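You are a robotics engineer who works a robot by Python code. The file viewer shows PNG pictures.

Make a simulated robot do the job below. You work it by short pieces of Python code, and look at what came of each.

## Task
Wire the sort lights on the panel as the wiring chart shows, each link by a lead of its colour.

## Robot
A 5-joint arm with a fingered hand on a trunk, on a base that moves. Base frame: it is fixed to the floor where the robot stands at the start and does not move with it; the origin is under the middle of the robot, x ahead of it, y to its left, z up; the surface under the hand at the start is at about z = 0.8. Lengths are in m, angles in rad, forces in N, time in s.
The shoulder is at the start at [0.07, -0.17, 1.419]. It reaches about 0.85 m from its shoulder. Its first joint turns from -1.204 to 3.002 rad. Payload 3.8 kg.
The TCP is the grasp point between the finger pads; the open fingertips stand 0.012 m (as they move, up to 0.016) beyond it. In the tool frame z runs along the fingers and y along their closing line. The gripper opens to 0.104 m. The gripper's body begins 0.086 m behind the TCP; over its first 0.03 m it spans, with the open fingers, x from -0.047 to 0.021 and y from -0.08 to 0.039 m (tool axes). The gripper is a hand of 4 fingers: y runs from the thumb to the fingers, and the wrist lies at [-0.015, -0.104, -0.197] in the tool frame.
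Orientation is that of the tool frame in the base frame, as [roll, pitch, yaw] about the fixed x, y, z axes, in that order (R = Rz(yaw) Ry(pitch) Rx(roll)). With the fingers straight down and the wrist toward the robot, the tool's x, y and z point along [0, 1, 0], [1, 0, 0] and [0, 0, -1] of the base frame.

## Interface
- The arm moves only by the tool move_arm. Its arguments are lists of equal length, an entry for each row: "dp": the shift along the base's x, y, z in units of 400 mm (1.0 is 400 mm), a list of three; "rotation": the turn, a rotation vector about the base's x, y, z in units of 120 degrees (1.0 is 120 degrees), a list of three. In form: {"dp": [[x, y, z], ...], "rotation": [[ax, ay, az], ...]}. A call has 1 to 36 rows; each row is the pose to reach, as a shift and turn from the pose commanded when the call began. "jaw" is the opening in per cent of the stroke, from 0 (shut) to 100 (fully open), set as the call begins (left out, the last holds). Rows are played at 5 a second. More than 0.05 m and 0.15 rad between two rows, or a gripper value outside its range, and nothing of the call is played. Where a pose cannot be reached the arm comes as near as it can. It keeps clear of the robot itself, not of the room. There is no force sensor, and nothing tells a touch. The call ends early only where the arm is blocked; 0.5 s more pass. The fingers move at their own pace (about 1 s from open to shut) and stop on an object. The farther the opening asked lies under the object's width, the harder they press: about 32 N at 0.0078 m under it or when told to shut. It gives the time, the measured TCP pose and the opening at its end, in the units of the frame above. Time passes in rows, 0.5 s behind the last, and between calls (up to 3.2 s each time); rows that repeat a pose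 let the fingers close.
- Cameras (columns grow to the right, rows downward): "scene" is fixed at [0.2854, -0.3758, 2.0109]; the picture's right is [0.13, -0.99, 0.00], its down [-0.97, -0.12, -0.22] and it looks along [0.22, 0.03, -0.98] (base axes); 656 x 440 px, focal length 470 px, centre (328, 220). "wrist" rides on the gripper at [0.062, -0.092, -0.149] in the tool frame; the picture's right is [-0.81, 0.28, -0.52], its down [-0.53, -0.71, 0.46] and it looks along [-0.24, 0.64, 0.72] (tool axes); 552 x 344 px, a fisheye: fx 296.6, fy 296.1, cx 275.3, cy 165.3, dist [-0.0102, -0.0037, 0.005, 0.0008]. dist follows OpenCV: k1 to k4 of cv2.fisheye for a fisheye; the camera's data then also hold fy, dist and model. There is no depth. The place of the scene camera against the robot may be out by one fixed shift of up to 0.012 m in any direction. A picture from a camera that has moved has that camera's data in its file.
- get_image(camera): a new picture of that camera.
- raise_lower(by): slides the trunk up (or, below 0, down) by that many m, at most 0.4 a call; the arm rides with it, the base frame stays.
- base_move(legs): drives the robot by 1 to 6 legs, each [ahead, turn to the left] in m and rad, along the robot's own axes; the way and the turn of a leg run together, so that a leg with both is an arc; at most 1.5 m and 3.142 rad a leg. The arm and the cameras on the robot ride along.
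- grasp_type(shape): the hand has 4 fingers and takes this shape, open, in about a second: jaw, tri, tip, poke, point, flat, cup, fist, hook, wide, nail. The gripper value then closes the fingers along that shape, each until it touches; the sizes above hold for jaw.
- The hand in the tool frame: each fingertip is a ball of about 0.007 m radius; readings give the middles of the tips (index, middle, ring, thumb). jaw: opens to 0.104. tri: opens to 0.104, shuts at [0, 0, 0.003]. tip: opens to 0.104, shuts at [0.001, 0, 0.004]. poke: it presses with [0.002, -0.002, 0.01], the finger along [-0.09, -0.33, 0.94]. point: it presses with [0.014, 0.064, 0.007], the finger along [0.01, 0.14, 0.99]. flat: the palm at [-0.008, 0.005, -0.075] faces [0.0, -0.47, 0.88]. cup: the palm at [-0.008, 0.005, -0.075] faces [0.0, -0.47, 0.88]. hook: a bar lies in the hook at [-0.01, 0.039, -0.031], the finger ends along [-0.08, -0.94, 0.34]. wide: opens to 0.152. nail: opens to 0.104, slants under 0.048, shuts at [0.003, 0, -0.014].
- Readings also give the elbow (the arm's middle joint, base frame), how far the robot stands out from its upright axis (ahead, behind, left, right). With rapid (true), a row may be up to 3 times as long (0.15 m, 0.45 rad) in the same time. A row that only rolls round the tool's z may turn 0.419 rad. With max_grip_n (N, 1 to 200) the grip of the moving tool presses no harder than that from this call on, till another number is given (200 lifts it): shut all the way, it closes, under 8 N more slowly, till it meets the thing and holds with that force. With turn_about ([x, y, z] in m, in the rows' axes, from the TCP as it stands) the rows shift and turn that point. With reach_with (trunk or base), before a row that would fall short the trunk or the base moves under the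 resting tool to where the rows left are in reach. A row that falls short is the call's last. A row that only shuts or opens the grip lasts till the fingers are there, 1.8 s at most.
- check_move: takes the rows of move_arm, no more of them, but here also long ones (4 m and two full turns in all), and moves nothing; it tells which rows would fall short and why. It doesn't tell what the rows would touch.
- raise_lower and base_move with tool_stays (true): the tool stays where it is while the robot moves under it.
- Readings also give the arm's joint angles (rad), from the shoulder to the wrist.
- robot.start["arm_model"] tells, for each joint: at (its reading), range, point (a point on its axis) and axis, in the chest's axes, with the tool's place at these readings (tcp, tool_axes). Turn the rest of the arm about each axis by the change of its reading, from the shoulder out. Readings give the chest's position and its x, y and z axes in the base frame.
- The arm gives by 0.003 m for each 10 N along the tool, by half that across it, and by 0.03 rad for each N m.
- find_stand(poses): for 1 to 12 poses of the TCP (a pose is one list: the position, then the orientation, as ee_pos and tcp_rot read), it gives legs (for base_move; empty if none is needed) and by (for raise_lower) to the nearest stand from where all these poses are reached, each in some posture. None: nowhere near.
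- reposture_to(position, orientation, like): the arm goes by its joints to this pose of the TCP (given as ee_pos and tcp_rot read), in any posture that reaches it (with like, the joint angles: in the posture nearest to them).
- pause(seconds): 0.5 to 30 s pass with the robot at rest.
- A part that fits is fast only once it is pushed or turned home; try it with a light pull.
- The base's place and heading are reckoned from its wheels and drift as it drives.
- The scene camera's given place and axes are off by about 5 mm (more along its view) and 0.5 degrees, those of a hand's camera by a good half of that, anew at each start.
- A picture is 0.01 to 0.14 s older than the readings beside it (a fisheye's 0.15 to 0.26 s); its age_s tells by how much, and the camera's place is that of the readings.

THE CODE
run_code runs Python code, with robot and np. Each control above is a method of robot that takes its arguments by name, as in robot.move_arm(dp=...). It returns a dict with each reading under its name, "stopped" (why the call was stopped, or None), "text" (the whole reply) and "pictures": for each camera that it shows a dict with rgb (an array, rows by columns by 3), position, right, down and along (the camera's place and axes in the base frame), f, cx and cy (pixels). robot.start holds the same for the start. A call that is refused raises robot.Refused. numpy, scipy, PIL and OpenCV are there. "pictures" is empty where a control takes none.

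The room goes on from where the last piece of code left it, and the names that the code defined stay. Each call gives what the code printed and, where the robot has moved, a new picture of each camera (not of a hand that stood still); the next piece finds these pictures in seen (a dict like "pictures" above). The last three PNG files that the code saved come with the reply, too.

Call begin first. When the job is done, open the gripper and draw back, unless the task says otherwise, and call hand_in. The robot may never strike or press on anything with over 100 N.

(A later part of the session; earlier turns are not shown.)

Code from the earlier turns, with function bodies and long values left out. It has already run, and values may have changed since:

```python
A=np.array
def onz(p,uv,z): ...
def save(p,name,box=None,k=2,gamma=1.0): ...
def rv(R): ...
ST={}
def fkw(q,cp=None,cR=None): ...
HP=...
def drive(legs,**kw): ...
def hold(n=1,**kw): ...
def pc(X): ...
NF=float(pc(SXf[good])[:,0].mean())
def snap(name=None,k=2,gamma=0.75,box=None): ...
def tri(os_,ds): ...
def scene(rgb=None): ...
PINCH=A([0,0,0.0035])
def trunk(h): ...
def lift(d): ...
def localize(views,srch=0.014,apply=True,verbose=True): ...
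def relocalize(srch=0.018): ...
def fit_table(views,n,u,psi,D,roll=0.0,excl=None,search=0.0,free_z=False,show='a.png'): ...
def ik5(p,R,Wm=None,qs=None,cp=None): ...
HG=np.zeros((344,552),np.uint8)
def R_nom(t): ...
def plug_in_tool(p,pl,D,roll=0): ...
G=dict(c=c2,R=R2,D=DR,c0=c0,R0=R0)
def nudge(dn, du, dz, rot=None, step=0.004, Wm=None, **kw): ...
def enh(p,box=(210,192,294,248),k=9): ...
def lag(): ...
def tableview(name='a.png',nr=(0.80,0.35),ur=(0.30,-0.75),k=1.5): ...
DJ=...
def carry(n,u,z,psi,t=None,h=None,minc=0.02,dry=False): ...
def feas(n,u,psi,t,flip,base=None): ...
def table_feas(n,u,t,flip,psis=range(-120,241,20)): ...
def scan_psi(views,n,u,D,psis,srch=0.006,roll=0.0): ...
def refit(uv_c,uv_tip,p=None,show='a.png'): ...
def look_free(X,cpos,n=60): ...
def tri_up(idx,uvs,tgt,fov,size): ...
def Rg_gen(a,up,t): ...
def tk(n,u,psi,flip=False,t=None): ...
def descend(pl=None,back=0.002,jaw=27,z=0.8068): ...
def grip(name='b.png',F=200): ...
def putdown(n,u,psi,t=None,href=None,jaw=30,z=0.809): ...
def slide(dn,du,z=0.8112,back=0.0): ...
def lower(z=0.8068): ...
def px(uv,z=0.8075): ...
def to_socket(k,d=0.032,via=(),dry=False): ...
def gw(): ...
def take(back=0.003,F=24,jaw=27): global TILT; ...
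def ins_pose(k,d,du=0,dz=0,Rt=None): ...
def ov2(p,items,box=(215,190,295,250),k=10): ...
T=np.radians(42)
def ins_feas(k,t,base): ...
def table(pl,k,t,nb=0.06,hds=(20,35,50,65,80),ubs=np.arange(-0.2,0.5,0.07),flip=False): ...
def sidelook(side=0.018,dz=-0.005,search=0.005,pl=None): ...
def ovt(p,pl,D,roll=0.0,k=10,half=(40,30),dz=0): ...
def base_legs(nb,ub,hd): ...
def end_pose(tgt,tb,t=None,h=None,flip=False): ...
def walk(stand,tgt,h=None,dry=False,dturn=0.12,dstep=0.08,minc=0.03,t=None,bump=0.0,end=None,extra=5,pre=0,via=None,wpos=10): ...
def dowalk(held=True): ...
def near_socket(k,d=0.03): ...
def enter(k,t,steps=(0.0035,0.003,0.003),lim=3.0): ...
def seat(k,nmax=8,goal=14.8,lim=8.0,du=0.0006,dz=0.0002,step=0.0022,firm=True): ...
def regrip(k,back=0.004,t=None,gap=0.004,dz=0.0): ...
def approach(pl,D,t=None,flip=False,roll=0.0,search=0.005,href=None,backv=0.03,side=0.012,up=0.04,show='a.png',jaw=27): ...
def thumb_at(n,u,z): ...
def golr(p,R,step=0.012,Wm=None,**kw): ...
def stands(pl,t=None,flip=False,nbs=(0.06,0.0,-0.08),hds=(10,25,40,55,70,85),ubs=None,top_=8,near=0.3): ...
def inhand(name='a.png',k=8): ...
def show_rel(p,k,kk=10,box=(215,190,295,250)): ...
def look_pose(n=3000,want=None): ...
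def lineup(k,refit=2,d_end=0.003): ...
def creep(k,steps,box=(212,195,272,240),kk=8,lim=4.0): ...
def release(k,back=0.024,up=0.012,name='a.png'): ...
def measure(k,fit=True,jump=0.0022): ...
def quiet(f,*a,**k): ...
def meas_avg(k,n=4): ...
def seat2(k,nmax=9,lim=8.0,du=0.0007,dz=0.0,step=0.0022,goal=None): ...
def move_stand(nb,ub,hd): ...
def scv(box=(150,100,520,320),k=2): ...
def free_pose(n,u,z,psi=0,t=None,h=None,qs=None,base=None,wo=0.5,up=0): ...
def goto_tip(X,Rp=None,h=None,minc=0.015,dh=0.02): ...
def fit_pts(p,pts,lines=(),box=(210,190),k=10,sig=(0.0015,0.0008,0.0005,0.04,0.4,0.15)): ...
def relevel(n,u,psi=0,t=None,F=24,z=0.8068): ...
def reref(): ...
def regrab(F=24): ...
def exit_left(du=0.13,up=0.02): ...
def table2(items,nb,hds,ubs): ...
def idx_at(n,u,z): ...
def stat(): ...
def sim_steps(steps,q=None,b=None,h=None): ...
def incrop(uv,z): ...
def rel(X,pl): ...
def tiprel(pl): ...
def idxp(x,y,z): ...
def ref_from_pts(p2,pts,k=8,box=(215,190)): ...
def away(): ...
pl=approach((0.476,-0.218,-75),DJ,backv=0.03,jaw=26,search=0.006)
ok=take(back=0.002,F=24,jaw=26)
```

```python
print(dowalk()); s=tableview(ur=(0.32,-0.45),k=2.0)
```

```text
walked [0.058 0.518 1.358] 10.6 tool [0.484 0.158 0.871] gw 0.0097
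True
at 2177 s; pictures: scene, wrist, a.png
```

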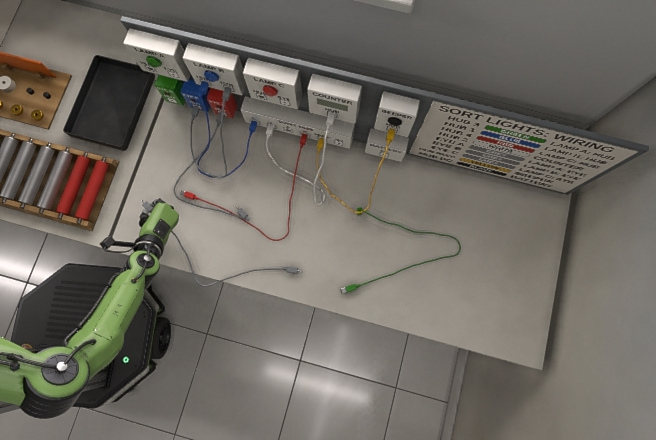

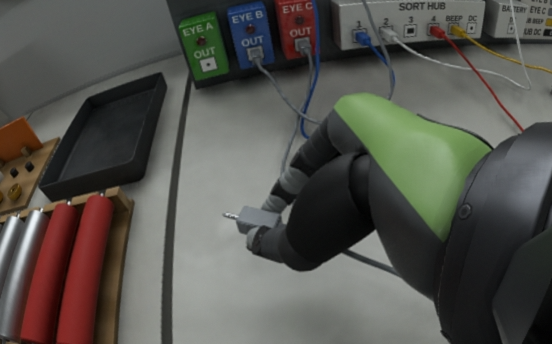

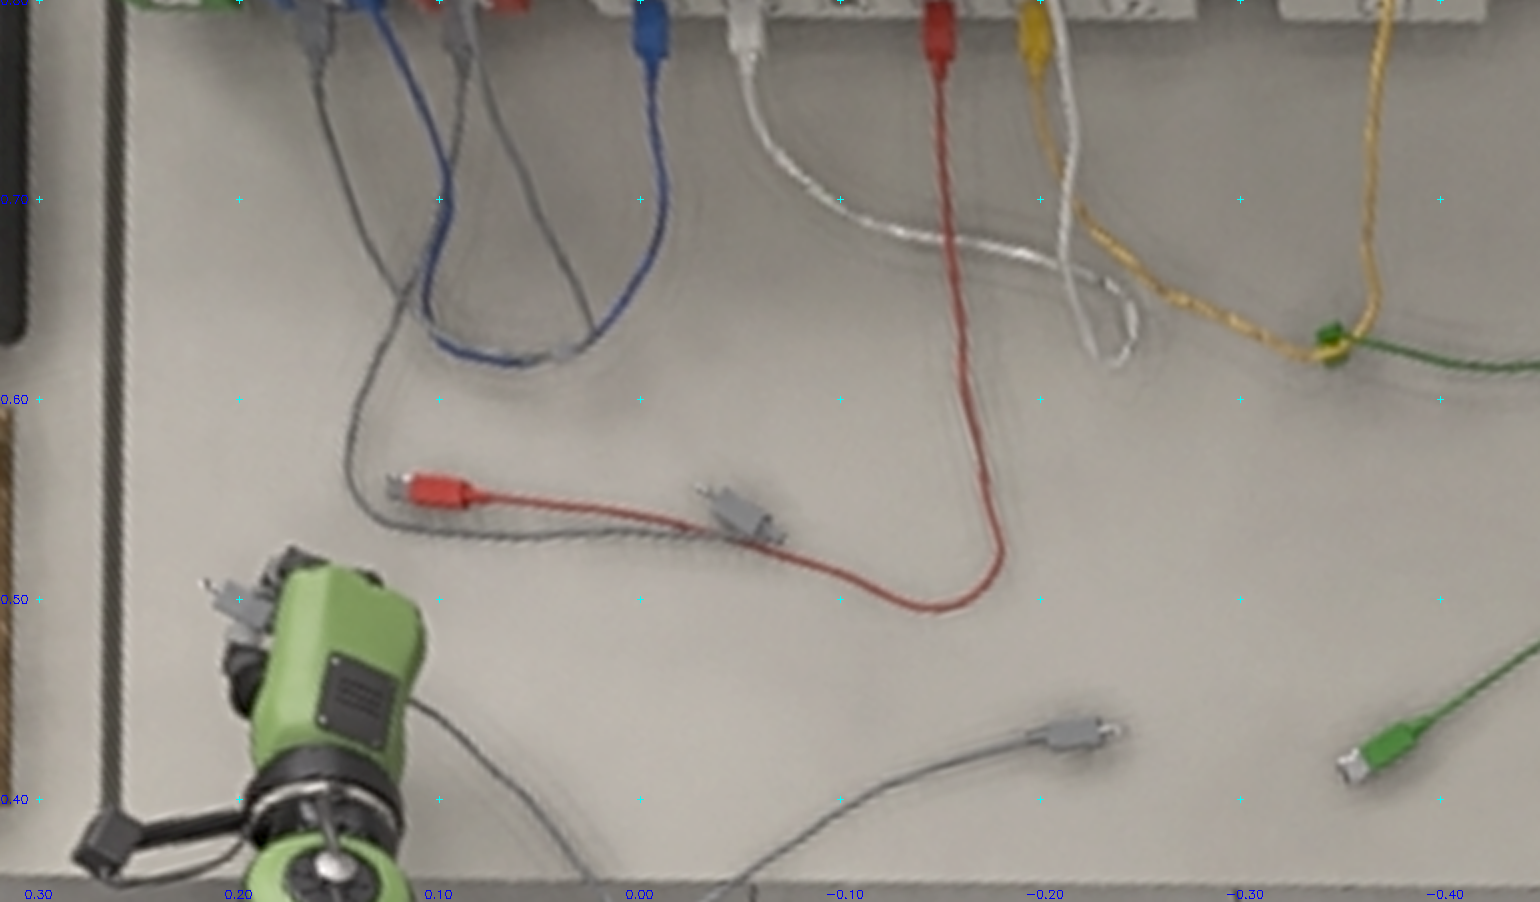

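```python
ok=putdown(0.512,0.195,60,z=0.8085); print(ok); lift(0.12); s=tableview(ur=(0.32,-0.45),k=2.0)
```

```text
put h 1.28 [-0.64  0.99  1.72 -0.13  1.96] [-0.  -0.  -0.1]
STOP? None err [-0.0007  0.0021 -0.0129] [-0.0857  0.0365 -0.0718] ["out of reach, approached as far as the arm can: row 5 (row 5: the arm can't take that pose from this posture; short by 0.014 m and 0.122 rad)"]
False
at 2190 s; pictures: scene, wrist, a.png
```

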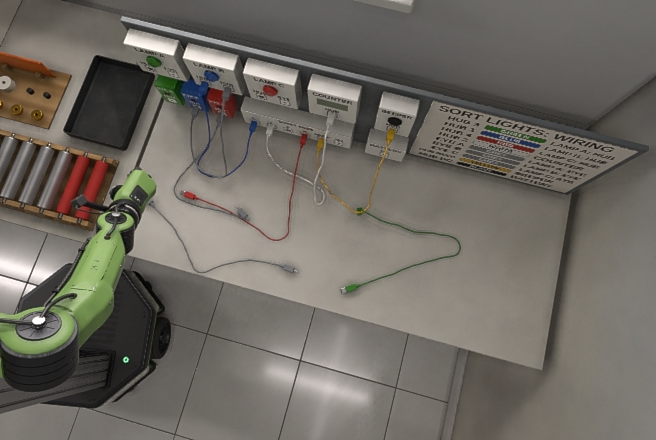

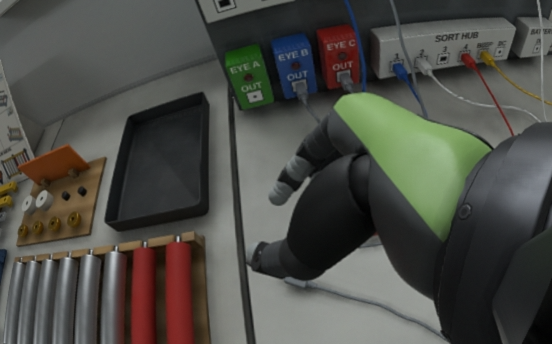

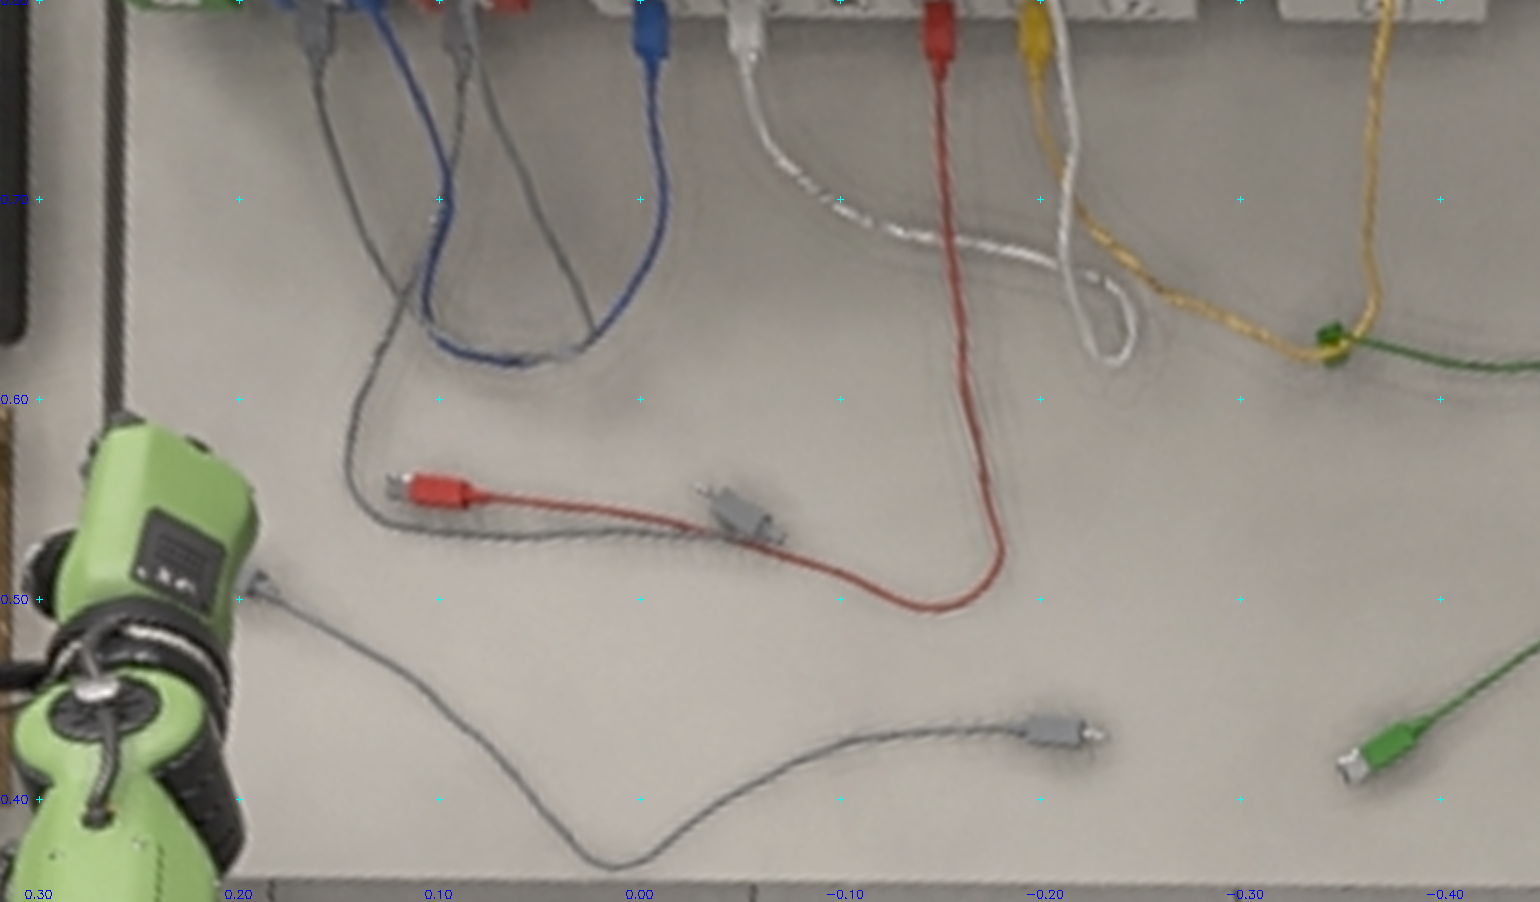

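```python
table2([(0.434,-0.208,-93)],0.058,(10.6,),(0.519,))
trunk(1.45); pl=approach((0.434,-0.208,-92),DJ,backv=0.03,jaw=26,search=0.006)
```

```text
10.6 0.52 h 1.11 q [0.46, 1.06, 0.73, -1.86, 2.81] e [0, 0, 0] c [0.18, 0.65]
h 1.119 [ 0.45  1.05  0.73 -1.83  2.81] err deg [0. 0. 0.]
plug [ 0.4381 -0.2081  0.8072] -95.0 cost 0.06
at 2208 s; pictures: scene, wrist, a.png
```

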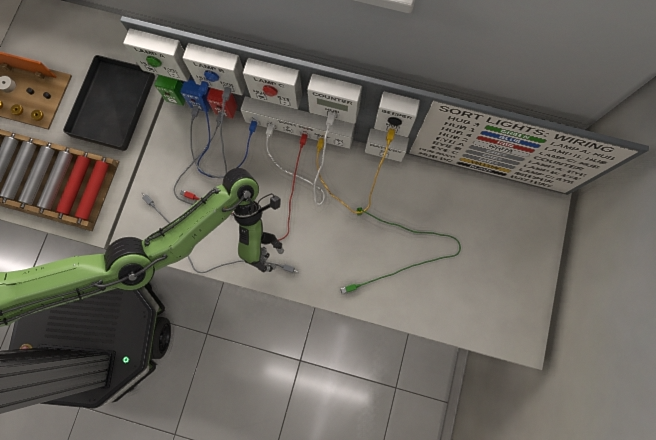

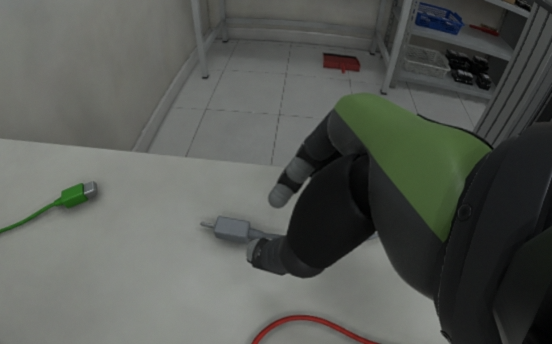

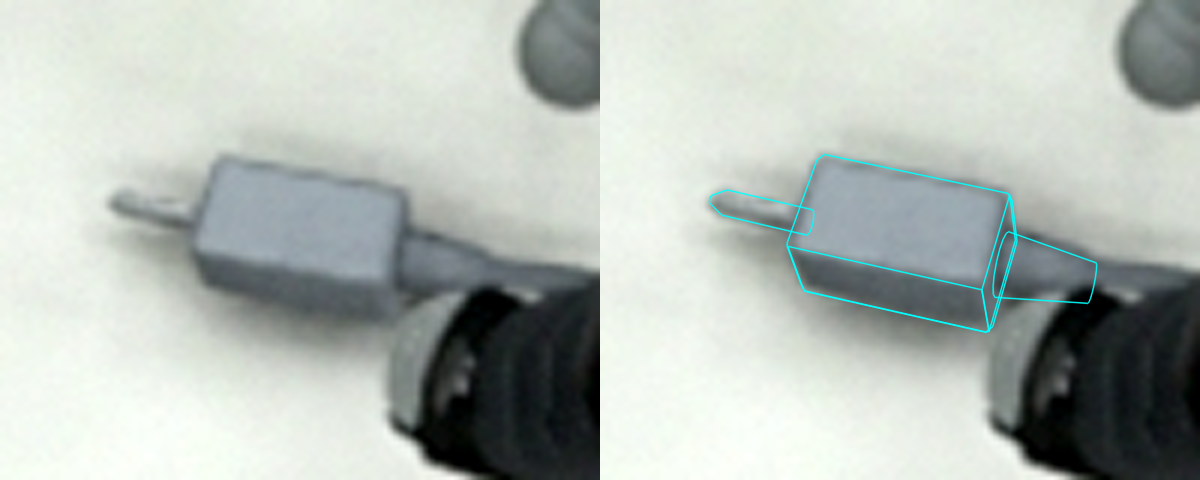

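```python
PL=(pl[0],pl[1]+0.0003,-94.0); TILT=T
ok=descend(PL,back=0.002,jaw=26,z=0.8060); hold(1); tiprel(PL)
p=snap(); pl=fit_table([p],*PL,DJ,excl=HG,show=None); c0,R0=plug_in_tool(p,pl,DJ,0); Rn=R_nom(TILT); print(np.round(Rn.T@(c0-PINCH)*1e3,1),np.round(np.degrees(rv(Rn.T@R0)),1))
save(ovt(p,pl,DJ,k=8,half=(45,30)),'a.png',k=1)
```

```text
down: off mm [-0.6  1.1  2.3] deg [1.  0.1 2.1] tips z [0.808  0.8087]
tips rel [array([ -1.8, -19.4]), array([-3.6, 22.8])] z [0.808  0.8087] gw 0.0272
plug [ 0.4394 -0.2076  0.8072] -93.7 cost 0.09
[ 2.3 -0.2 -1. ] [-1.  -0.1 -1.9]
at 2212 s; pictures: scene, wrist, a.png
```

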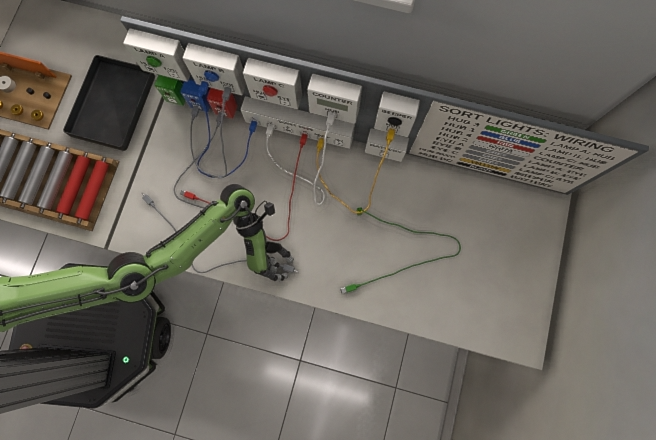

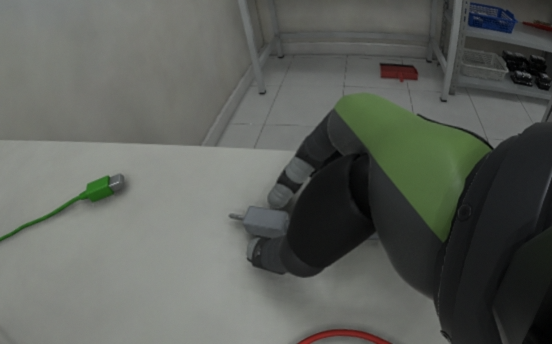

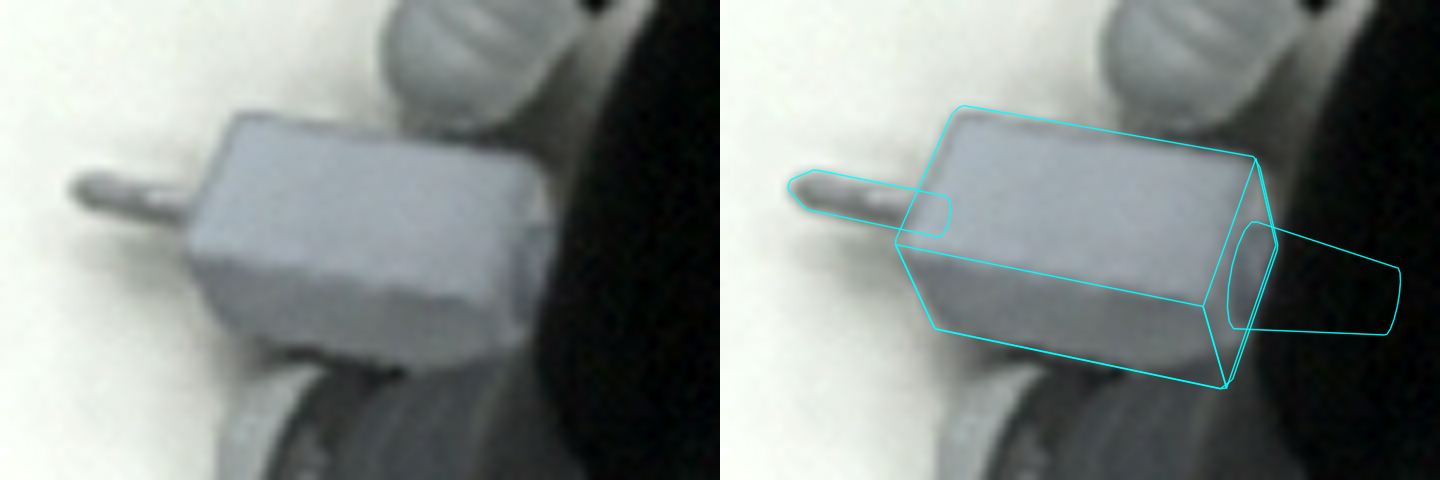

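```python
G['pl']=pl; regrab(F=24); lift(0.05); print(gw()); p=inhand(); lift(0.04)
walk((0.058,0.519,35),(0.65,0.215,0.89,0),dry=True,bump=0.11,pre=7,extra=4,via=(-0.07,0.04))
```

```text
grip 0.0097 0.0081 [0.0006, 0.0129, 0.0041] [0.001, -0.0099, 0.0028]
plug [ 0.437  -0.2085  0.8072] -89.8 cost 0.11
 table: centre [ 2.2 -2.  -2.5] [-1.1 -0.2  1.9]
0.0088
in hand: centre [ 1.4 -1.4 -2. ] roll,pitch,yaw [-1.2 -0.8  1.1] tip [28.9 -0.9 -1.6] cost 0.05
end h 1.322 [-0.56  1.04  1.84 -1.44  2.95] [-0.  1. -0.]
[0, 0] h 1.27 [0.34, 0.97, 0.85, -1.88, 2.84] [0.44, -0.17, 0.92] psi -87 up 0 c 0.060
[0, 0] h 1.32 [0.21, 0.92, 1.01, -1.93, 2.86] [0.44, -0.13, 0.94] psi -82 up -1 c 0.079
[0, 0] h 1.37 [0.09, 0.87, 1.17, -1.93, 2.88] [0.44, -0.1, 0.96] psi -75 up -1 c 0.101
[0, 0] h 1.40 [-0.01, 0.83, 1.34, -1.93, 2.9] [0.45, -0.06, 0.98] psi -68 up -2 c 0.126
[0, 0] h 1.42 [-0.08, 0.81, 1.49, -1.93, 2.91] [0.45, -0.03, 0.99] psi -62 up -3 c 0.150
[0, 0] h 1.43 [-0.14, 0.8, 1.64, -1.93, 2.92] [0.46, 0.0, 1.0] psi -56 up -3 c 0.170
[0, 0] h 1.43 [-0.19, 0.79, 1.76, -1.9, 2.92] [0.47, 0.03, 1.0] psi -50 up -3 c 0.181
[0.0, 0.11] h 1.44 [-0.28, 0.82, 1.78, -1.92, 2.92] [0.48, 0.06, 1.0] psi -44 up -4 c 0.183
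[0.0, 0.11] h 1.44 [-0.37, 0.84, 1.78, -1.93, 2.92] [0.5, 0.08, 1.0] psi -38 up -5 c 0.172
[0.0, 0.11] h 1.43 [-0.45, 0.86, 1.77, -1.93, 2.92] [0.52, 0.11, 0.99] psi -33 up -6 c 0.158
[0.0, 0.11] h 1.42 [-0.51, 0.89, 1.75, -1.92, 2.92] [0.54, 0.13, 0.97] psi -27 up -7 c 0.125
[0, 0] h 1.40 [-0.53, 0.92, 1.8, -1.83, 2.92] [0.57, 0.15, 0.96] psi -20 up -7 c 0.107
[0, 0] h 1.38 [-0.54, 0.95, 1.83, -1.71, 2.92] [0.59, 0.17, 0.94] psi -13 up -5 c 0.079
[0, 0] h 1.36 [-0.55, 1.0, 1.84, -1.59, 2.92] [0.62, 0.19, 0.92] psi -6 up -3 c 0.055
[0, 0] h 1.32 [-0.56, 1.04, 1.84, -1.44, 2.95] [0.65, 0.21, 0.89] psi 1 up -0 c 0.025
walk [[0.0, 0.43]] ok
at 2217 s; pictures: scene, wrist, a.png
```

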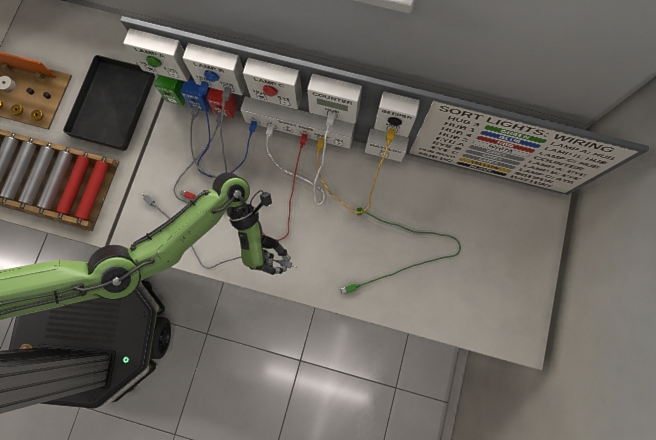

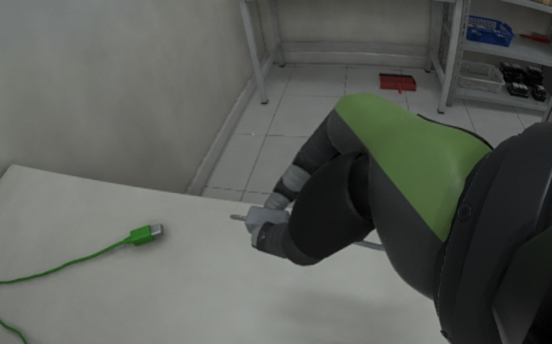

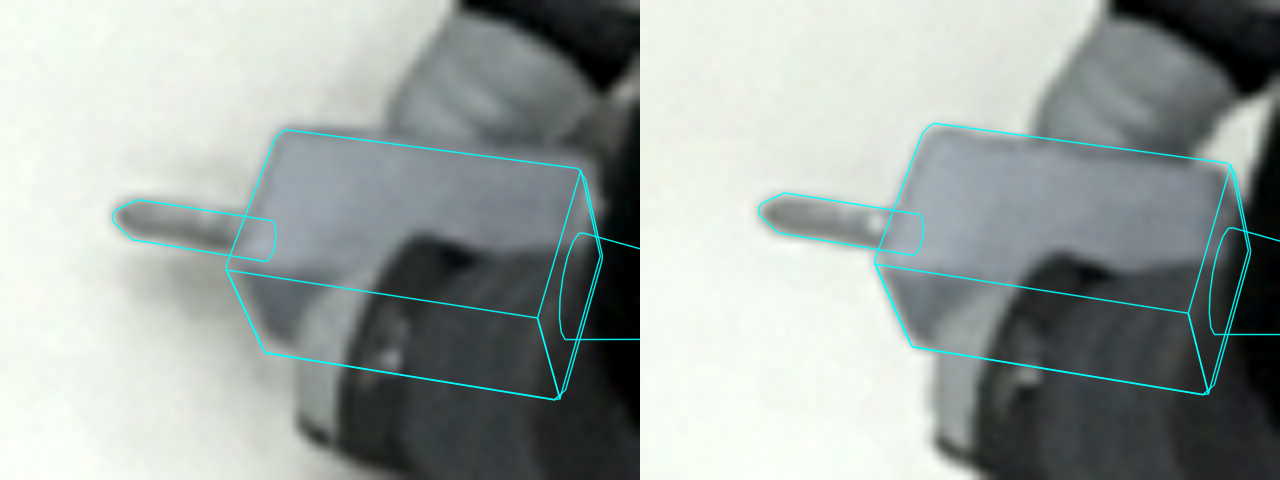

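```python
ok=walk((0.058,0.519,35),(0.655,0.215,0.905,0),bump=0.11,pre=7,extra=4,via=(-0.07,0.04)); print(ok)
p=inhand(); localize([p],0.012); save(scv(box=(100,90,340,300),k=4),'b.png',k=1)
```

```text
end h 1.334 [-0.55  1.04  1.84 -1.44  2.95] [-0.  1. -0.]
walked [0.057 0.519 1.338] 34.9 tool [0.647 0.213 0.909] gw 0.0093
True
in hand: centre [ 1.8 -1.2 -2.2] roll,pitch,yaw [-1.4 -2.2  1.9] tip [29.2 -0.3 -1.2] cost 0.12
loc ['LAh', 'LAe', 'EA'] shift mm [-1.2 -0.8 -0.4] yaw deg -0.14 rms 0.03 sig [0.5 0.5 0.4 4.4]
at 2249 s; pictures: scene, wrist, a.png, b.png
```

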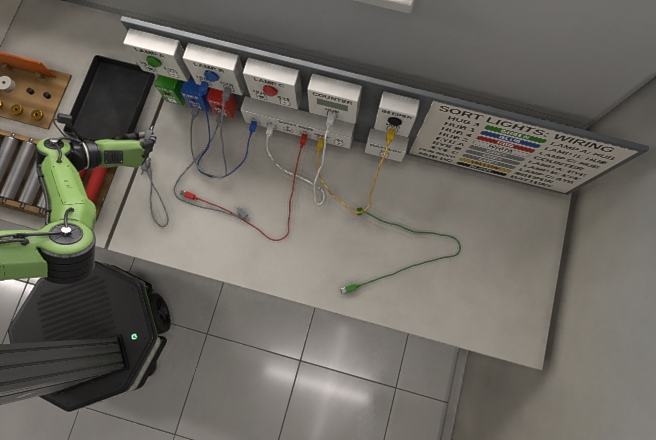

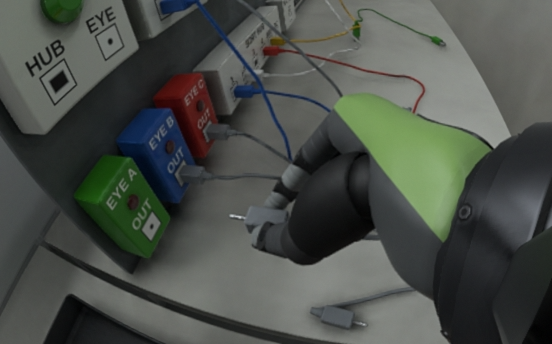

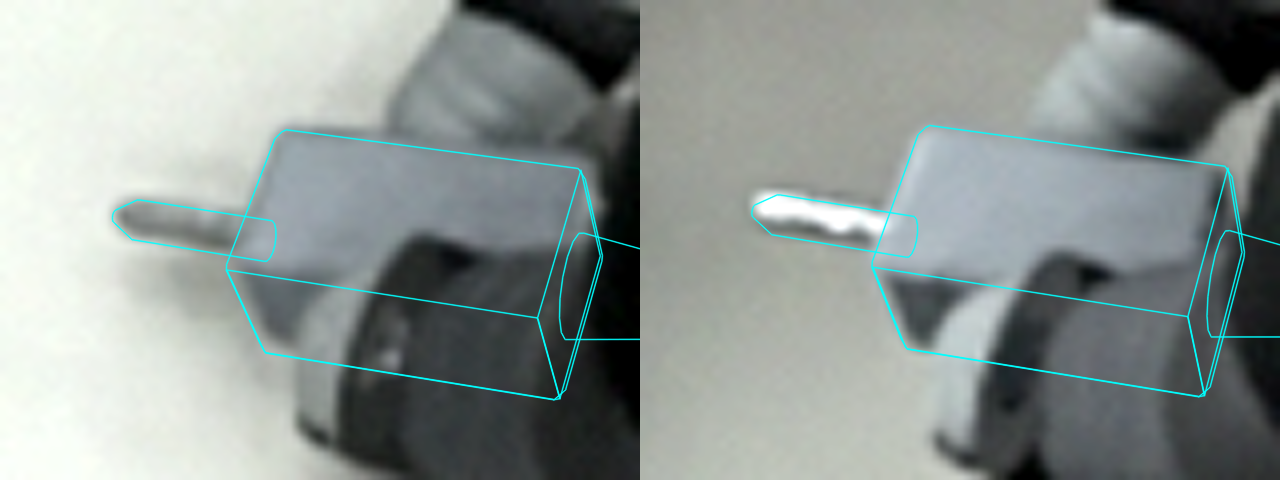

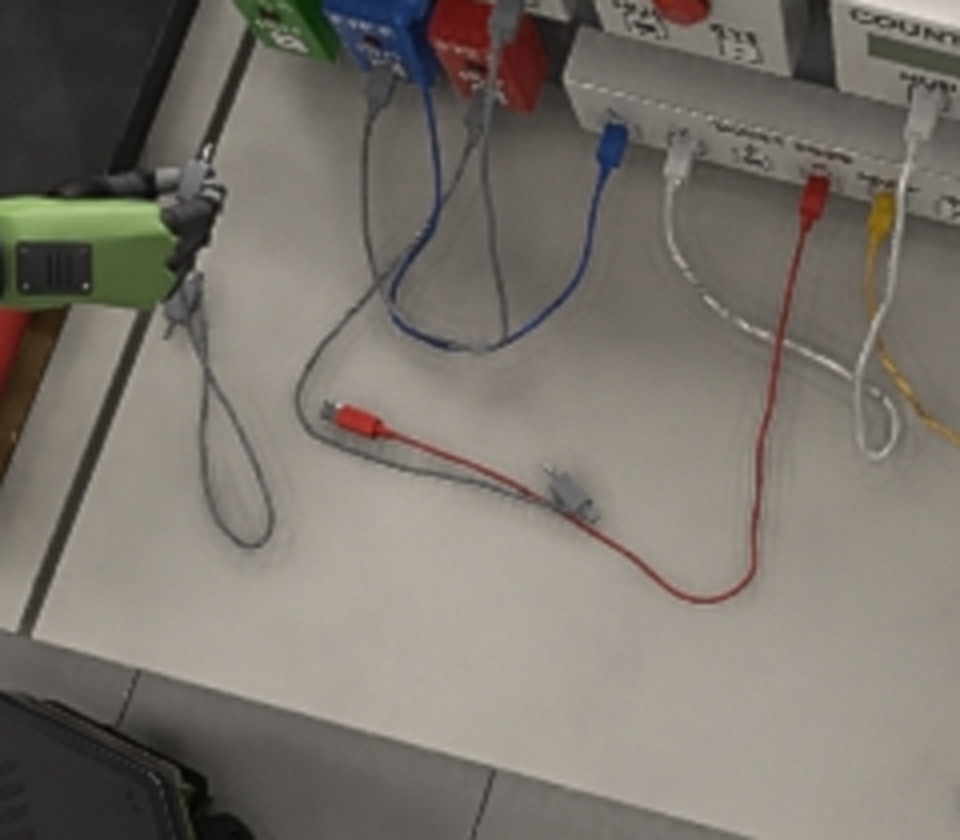

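```python
if near_socket('EA'): p,t,e=lineup('EA',refit=2)
```

```text
insert h 1.294 [-0.13  0.9   1.46 -1.32  2.59] [0. 0. 0.]
transfer too near (np.float64(0.04840085874011968), np.float64(0.06402201830965171), np.float64(0.9738001320449292), np.float64(0.006654712114097128))
at 2253 s; pictures: scene, wrist
```

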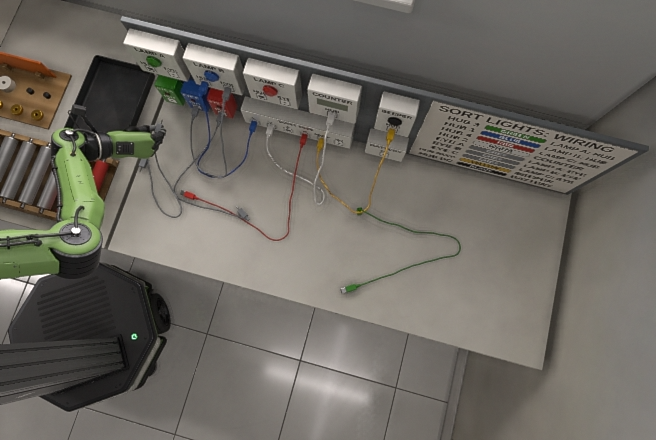

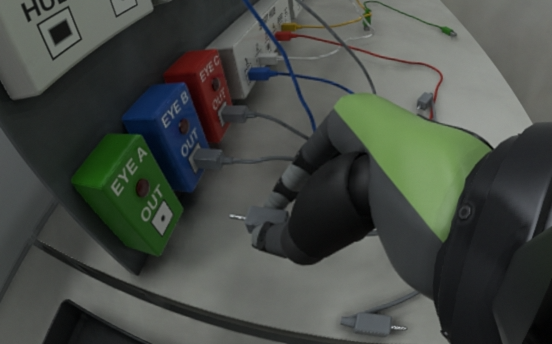

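```python
pi_,Ri=ins_pose('EA',-0.01); cp=ST['cp'].copy(); cp[2]=1.294; q=ik5(pi_,Ri,qs=ST['q'],cp=cp); p_,R_,pts=fkw(q,cp)
X=pc(np.vstack([p_+HP@R_.T,pts[2:4]])); print(np.round(X[X[:,1]>0.25],3))
s=scene(); p=snap(); save(np.hstack([enh(s,box=(80,45,180,125),k=6),enh(p,box=(30,264,130,344),k=6)]),'a.png',k=1)
```

```text
[[0.766 0.274 0.856]
 [0.66  0.295 0.911]
 [0.714 0.292 0.957]
 [0.73  0.302 1.033]
 [0.7   0.321 1.035]
 [0.623 0.318 1.007]]
at 2253 s; pictures: a.png
```

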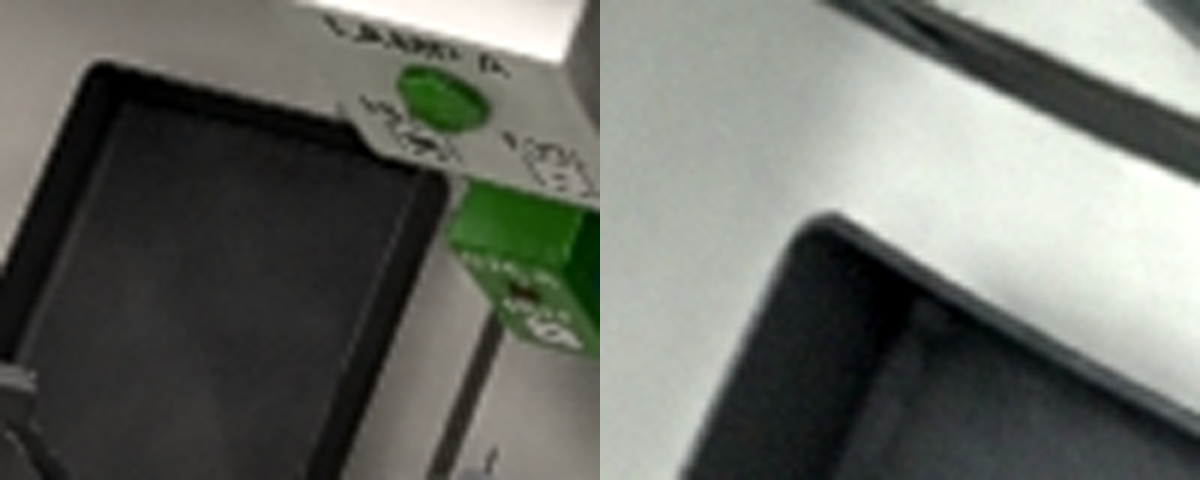

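```python
def rayw(p,uv): 
    X=onz(p,[uv],0.8)[0]; d=X-p['position']; return d/np.linalg.norm(d)
X,e=tri([s['position'],p['position']],[rayw(s,(80+442/6-0.5,45+173/6-0.5)),rayw(p,(30+225/6-0.5,264+213/6-0.5))]); print(np.round(pc(X)[0],3),e)
def clear(q,cp=None,cR=None):
    p,R,pts=fkw(q,cp,cR); X=np.vstack([p+HP@R.T,pts[3],(pts[3]+pts[2])/2,pts[2]]); rad=np.r_[np.zeros(len(HP)),0.05,0.05,0.06]
    c=pc(X)
    dt=np.hypot(np.maximum(0.36-c[:,0],0),np.maximum(c[:,2]-0.81,0))-rad
    dp_=np.hypot(np.maximum(NF-c[:,0],0),np.maximum(c[:,2]-1.135,0))-rad
    dw=c[:,1]+0.86-rad
    dl=np.hypot(np.hypot(np.maximum(0.30-c[:,1],0),np.maximum(0.36-c[:,0],0)),np.maximum(c[:,2]-np.where(c[:,1]>0.45,0.93,0.86),0))-rad
    return dt.min(),dp_.min(),dw.min(),dl.min()
if near_socket('EA'): p,t,e=lineup('EA',refit=2)
```

```text
[0.863 0.308 0.826] [0.005480769967909407, 0.005480769967909456]
insert h 1.294 [-0.13  0.9   1.46 -1.32  2.59] [0. 0. 0.]
 seen ['EA'] shift [ 1.   1.7 -0.1]
in hand: centre [ 1.6 -1.6 -2.2] roll,pitch,yaw [-2.3 -1.5  1.8] tip [29.  -0.7 -1.5] cost 0.11
 tip to socket mm (n,u,z) [-33.4  -2.   -2.4] angles [-1.2  0.4  0.1]
 seen ['EA'] shift [ 1.5  2.  -0.1]
in hand: centre [ 1.6 -1.4 -2.2] roll,pitch,yaw [-2.7 -1.   2.7] tip [29.  -0.1 -1.8] cost 0.13
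 tip to socket mm (n,u,z) [-14.    0.2  -0.7] angles [-1.   0.8  0.5]
 seen ['EA'] shift [ 0.7  1.8 -0.2]
 tip to socket mm (n,u,z) [-3.7  0.6 -0.1] angles [-0.5  0.5  0.7]
 seen ['EA'] shift [ 0.7  1.8 -0.2]
[-3.2  0.5 -3. ]
at 2260 s; pictures: scene, wrist, b.png, a.png
```

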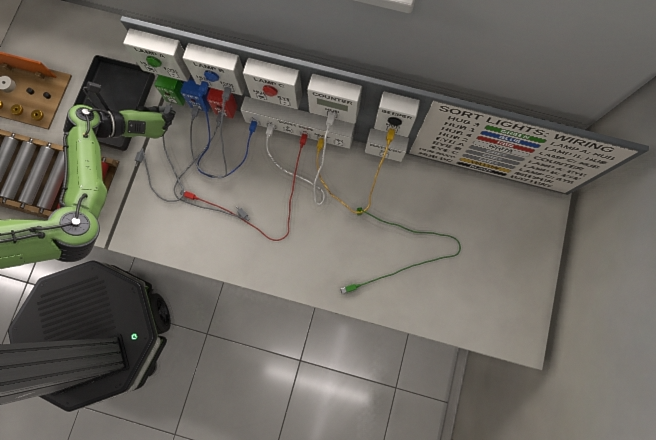

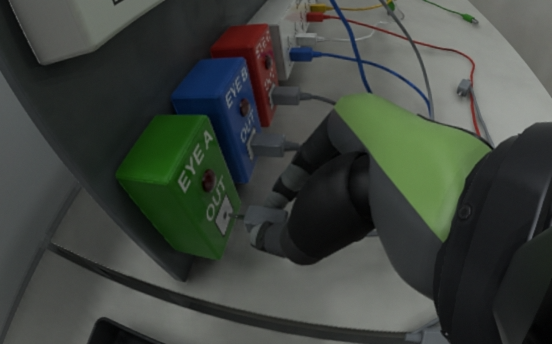

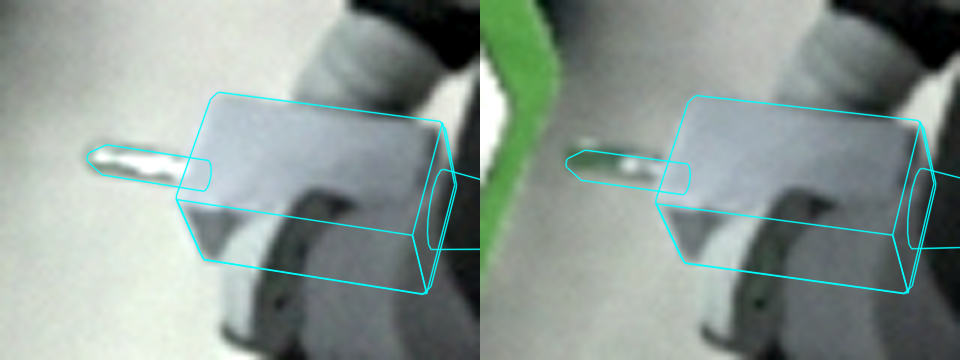

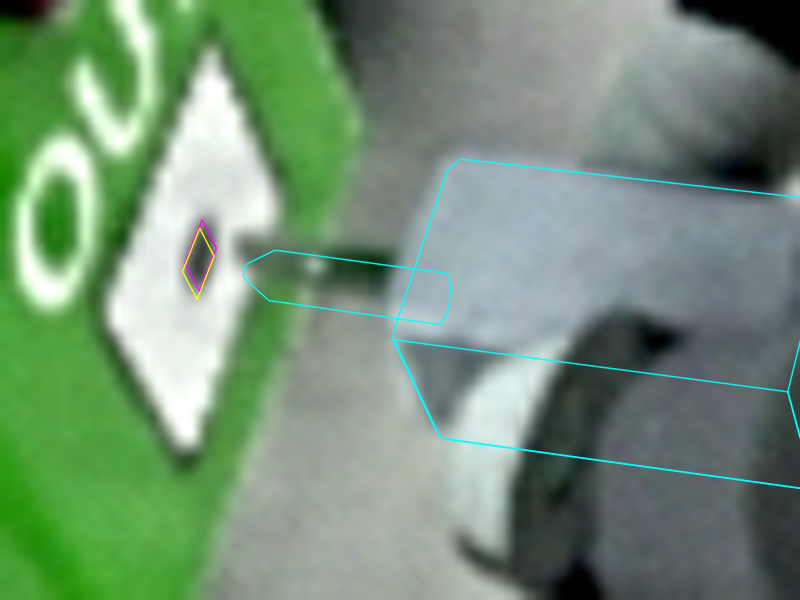

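```python
c,R=fit_pts(p,[('tip',(236,248)),('tff',(452,150)),('tfn',(388,322))],lines=[(('tip','base'),(360,268)),(('tff','trf'),(700,185))],box=(205,190),k=10,sig=(0.0015,0.001,0.0006,0.04,0.3,0.05))
G.update(c=c,R=R); hold(1); p,t,e=measure('EA',fit=False); print(lag())
save(np.hstack([show_rel(p,'EA',box=(205,190,285,250)),enh(p,box=(205,190,255,250),k=10)]),'a.png',k=1)
```

```text
pts: centre [ 2.  -1.6 -2.2] rpy [-1.1 -5.2  1.9] tip [29.3 -0.6  0.3] res [ 0.3 -0.2 -0.  -1.  -0.1  0.1 -0.7 -0.4 -0.3 -0.6  0.2 -0.  -0.3  0.4]
 seen ['EA'] shift [ 0.8  2.  -0.2]
 tip to socket mm (n,u,z) [-3.4 -0.2  1.9] angles [ 1.  -3.7 -0.2]
[-3.1  0.4 -3. ]
 seen ['EA'] shift [ 0.8  2.  -0.2]
at 2260 s; pictures: scene, wrist, a.png
```

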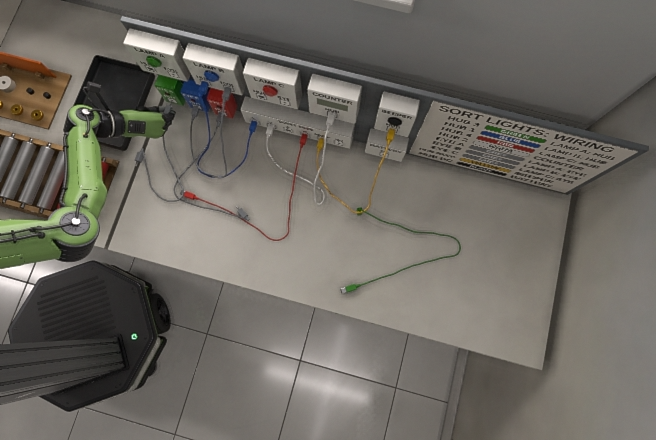

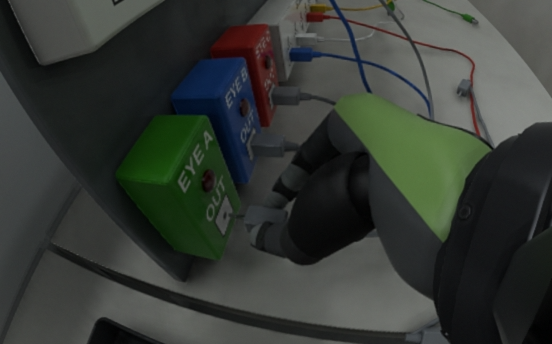

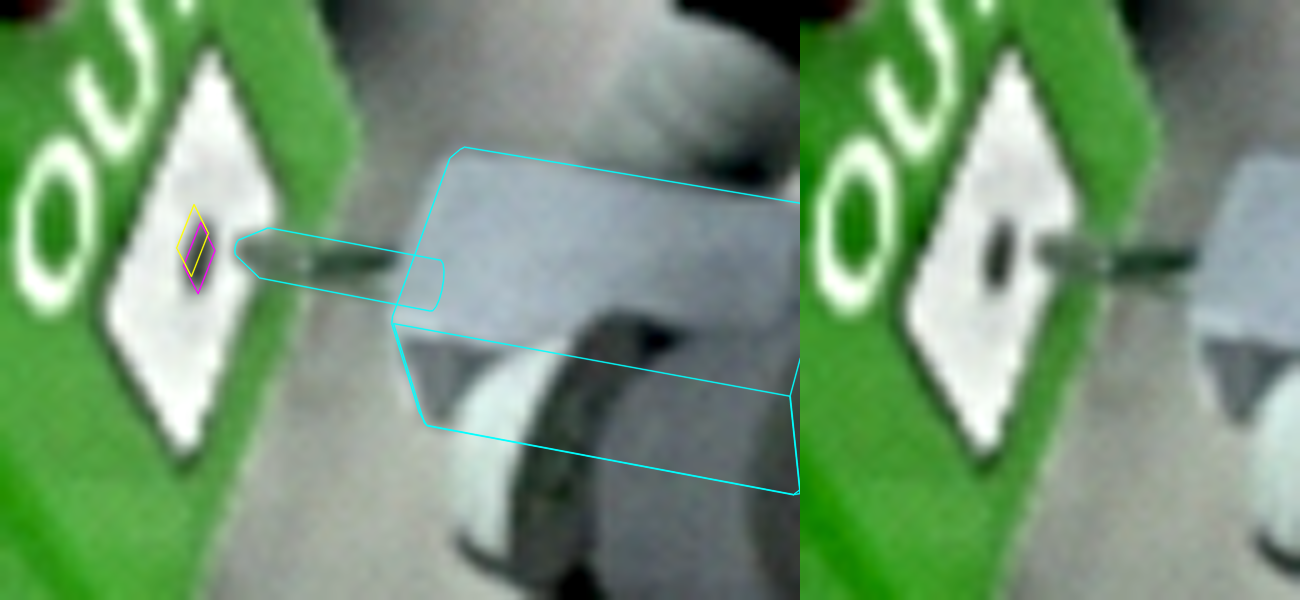

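```python
nudge(0.0003,0.0001,-0.0014,A([0,0.045,0])); hold(1); p,t,e=measure('EA',fit=False); im0=enh(p,box=(208,196,268,241),k=8)
p=creep('EA',[0.0013,0.0013,0.0013],box=(208,196,268,241),lim=6.0); save(im0,'b.png',k=1)
```

```text
seen ['EA'] shift [1.2 0.8 0. ]
 tip to socket mm (n,u,z) [-2.4 -1.1  0.6] angles [-0.  -1.7 -0.7]
[-3.8 -0.3 -2.2] (array([-1.8,  1.1,  1. ]), array([-0. , -1.7, -0.7])) 0.0086
[-2.2  0.5 -0.5] (array([1.2, 1.8, 2.7]), array([-0. , -1.7, -0.7])) 0.0086
[-1.8  0.  -2.2] (array([2.8, 1.4, 1.1]), array([-0. , -1.7, -0.7])) 0.0086
at 2264 s; pictures: scene, wrist, a.png, b.png
```

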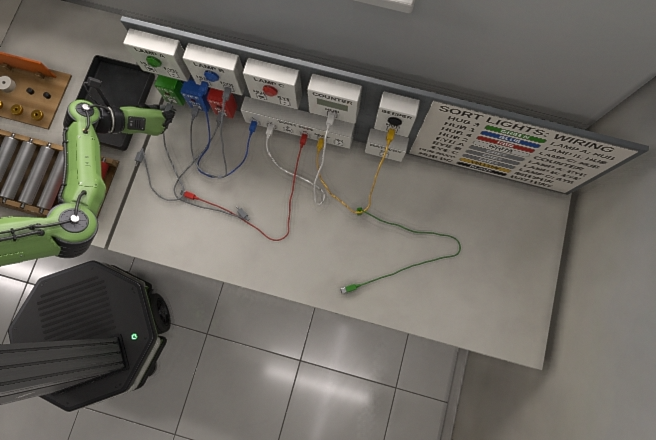

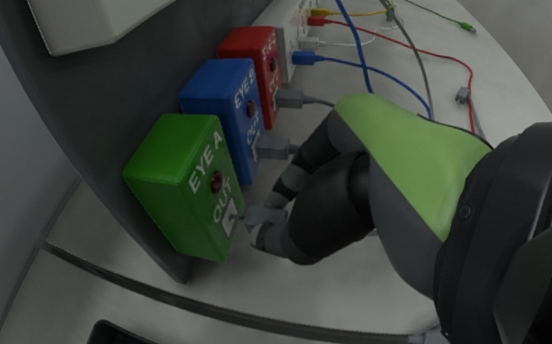

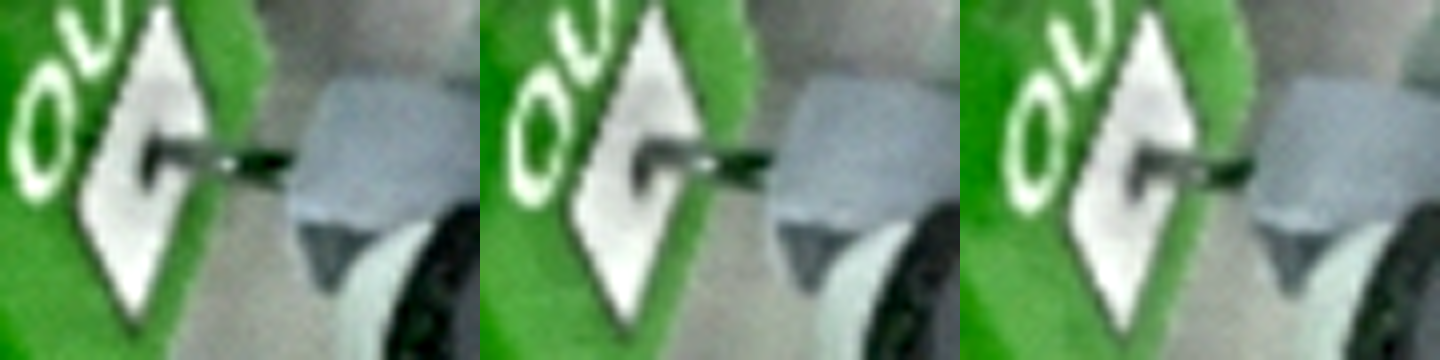

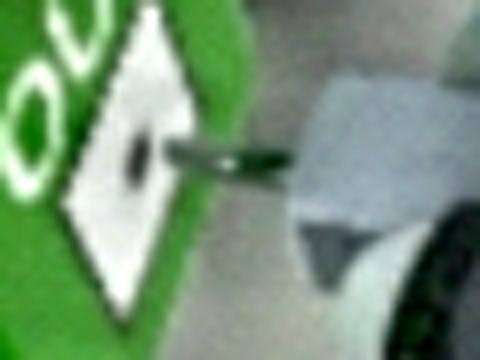

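```python
p=creep('EA',[(0.0012,0.0002,-0.0006),0.0015,0.002,0.002,0.002],box=(208,196,268,241),lim=5.5)
```

```text
[-2.2 -1.8 -1.8] (array([ 3.7, -0.2,  0.9]), array([ 0.1, -1.6, -0.7])) 0.0086
[-3.2 -1.7 -1.8] (array([ 4.2, -0.2,  0.9]), array([ 0.2, -1.6, -0.7])) 0.0086
[-3.3 -0.3 -3.1] (array([ 6.1,  1.3, -0.5]), array([ 0.3, -1.5, -0.6])) 0.0086
[-4.5  0.3 -0.7] (array([6.9, 1.9, 2. ]), array([ 0.3, -1.5, -0.6])) 0.008
[-2.3  0.4 -0.7] (array([11.1,  2. ,  2. ]), array([ 0.4, -1.5, -0.5])) 0.008
at 2269 s; pictures: scene, wrist, a.png
```

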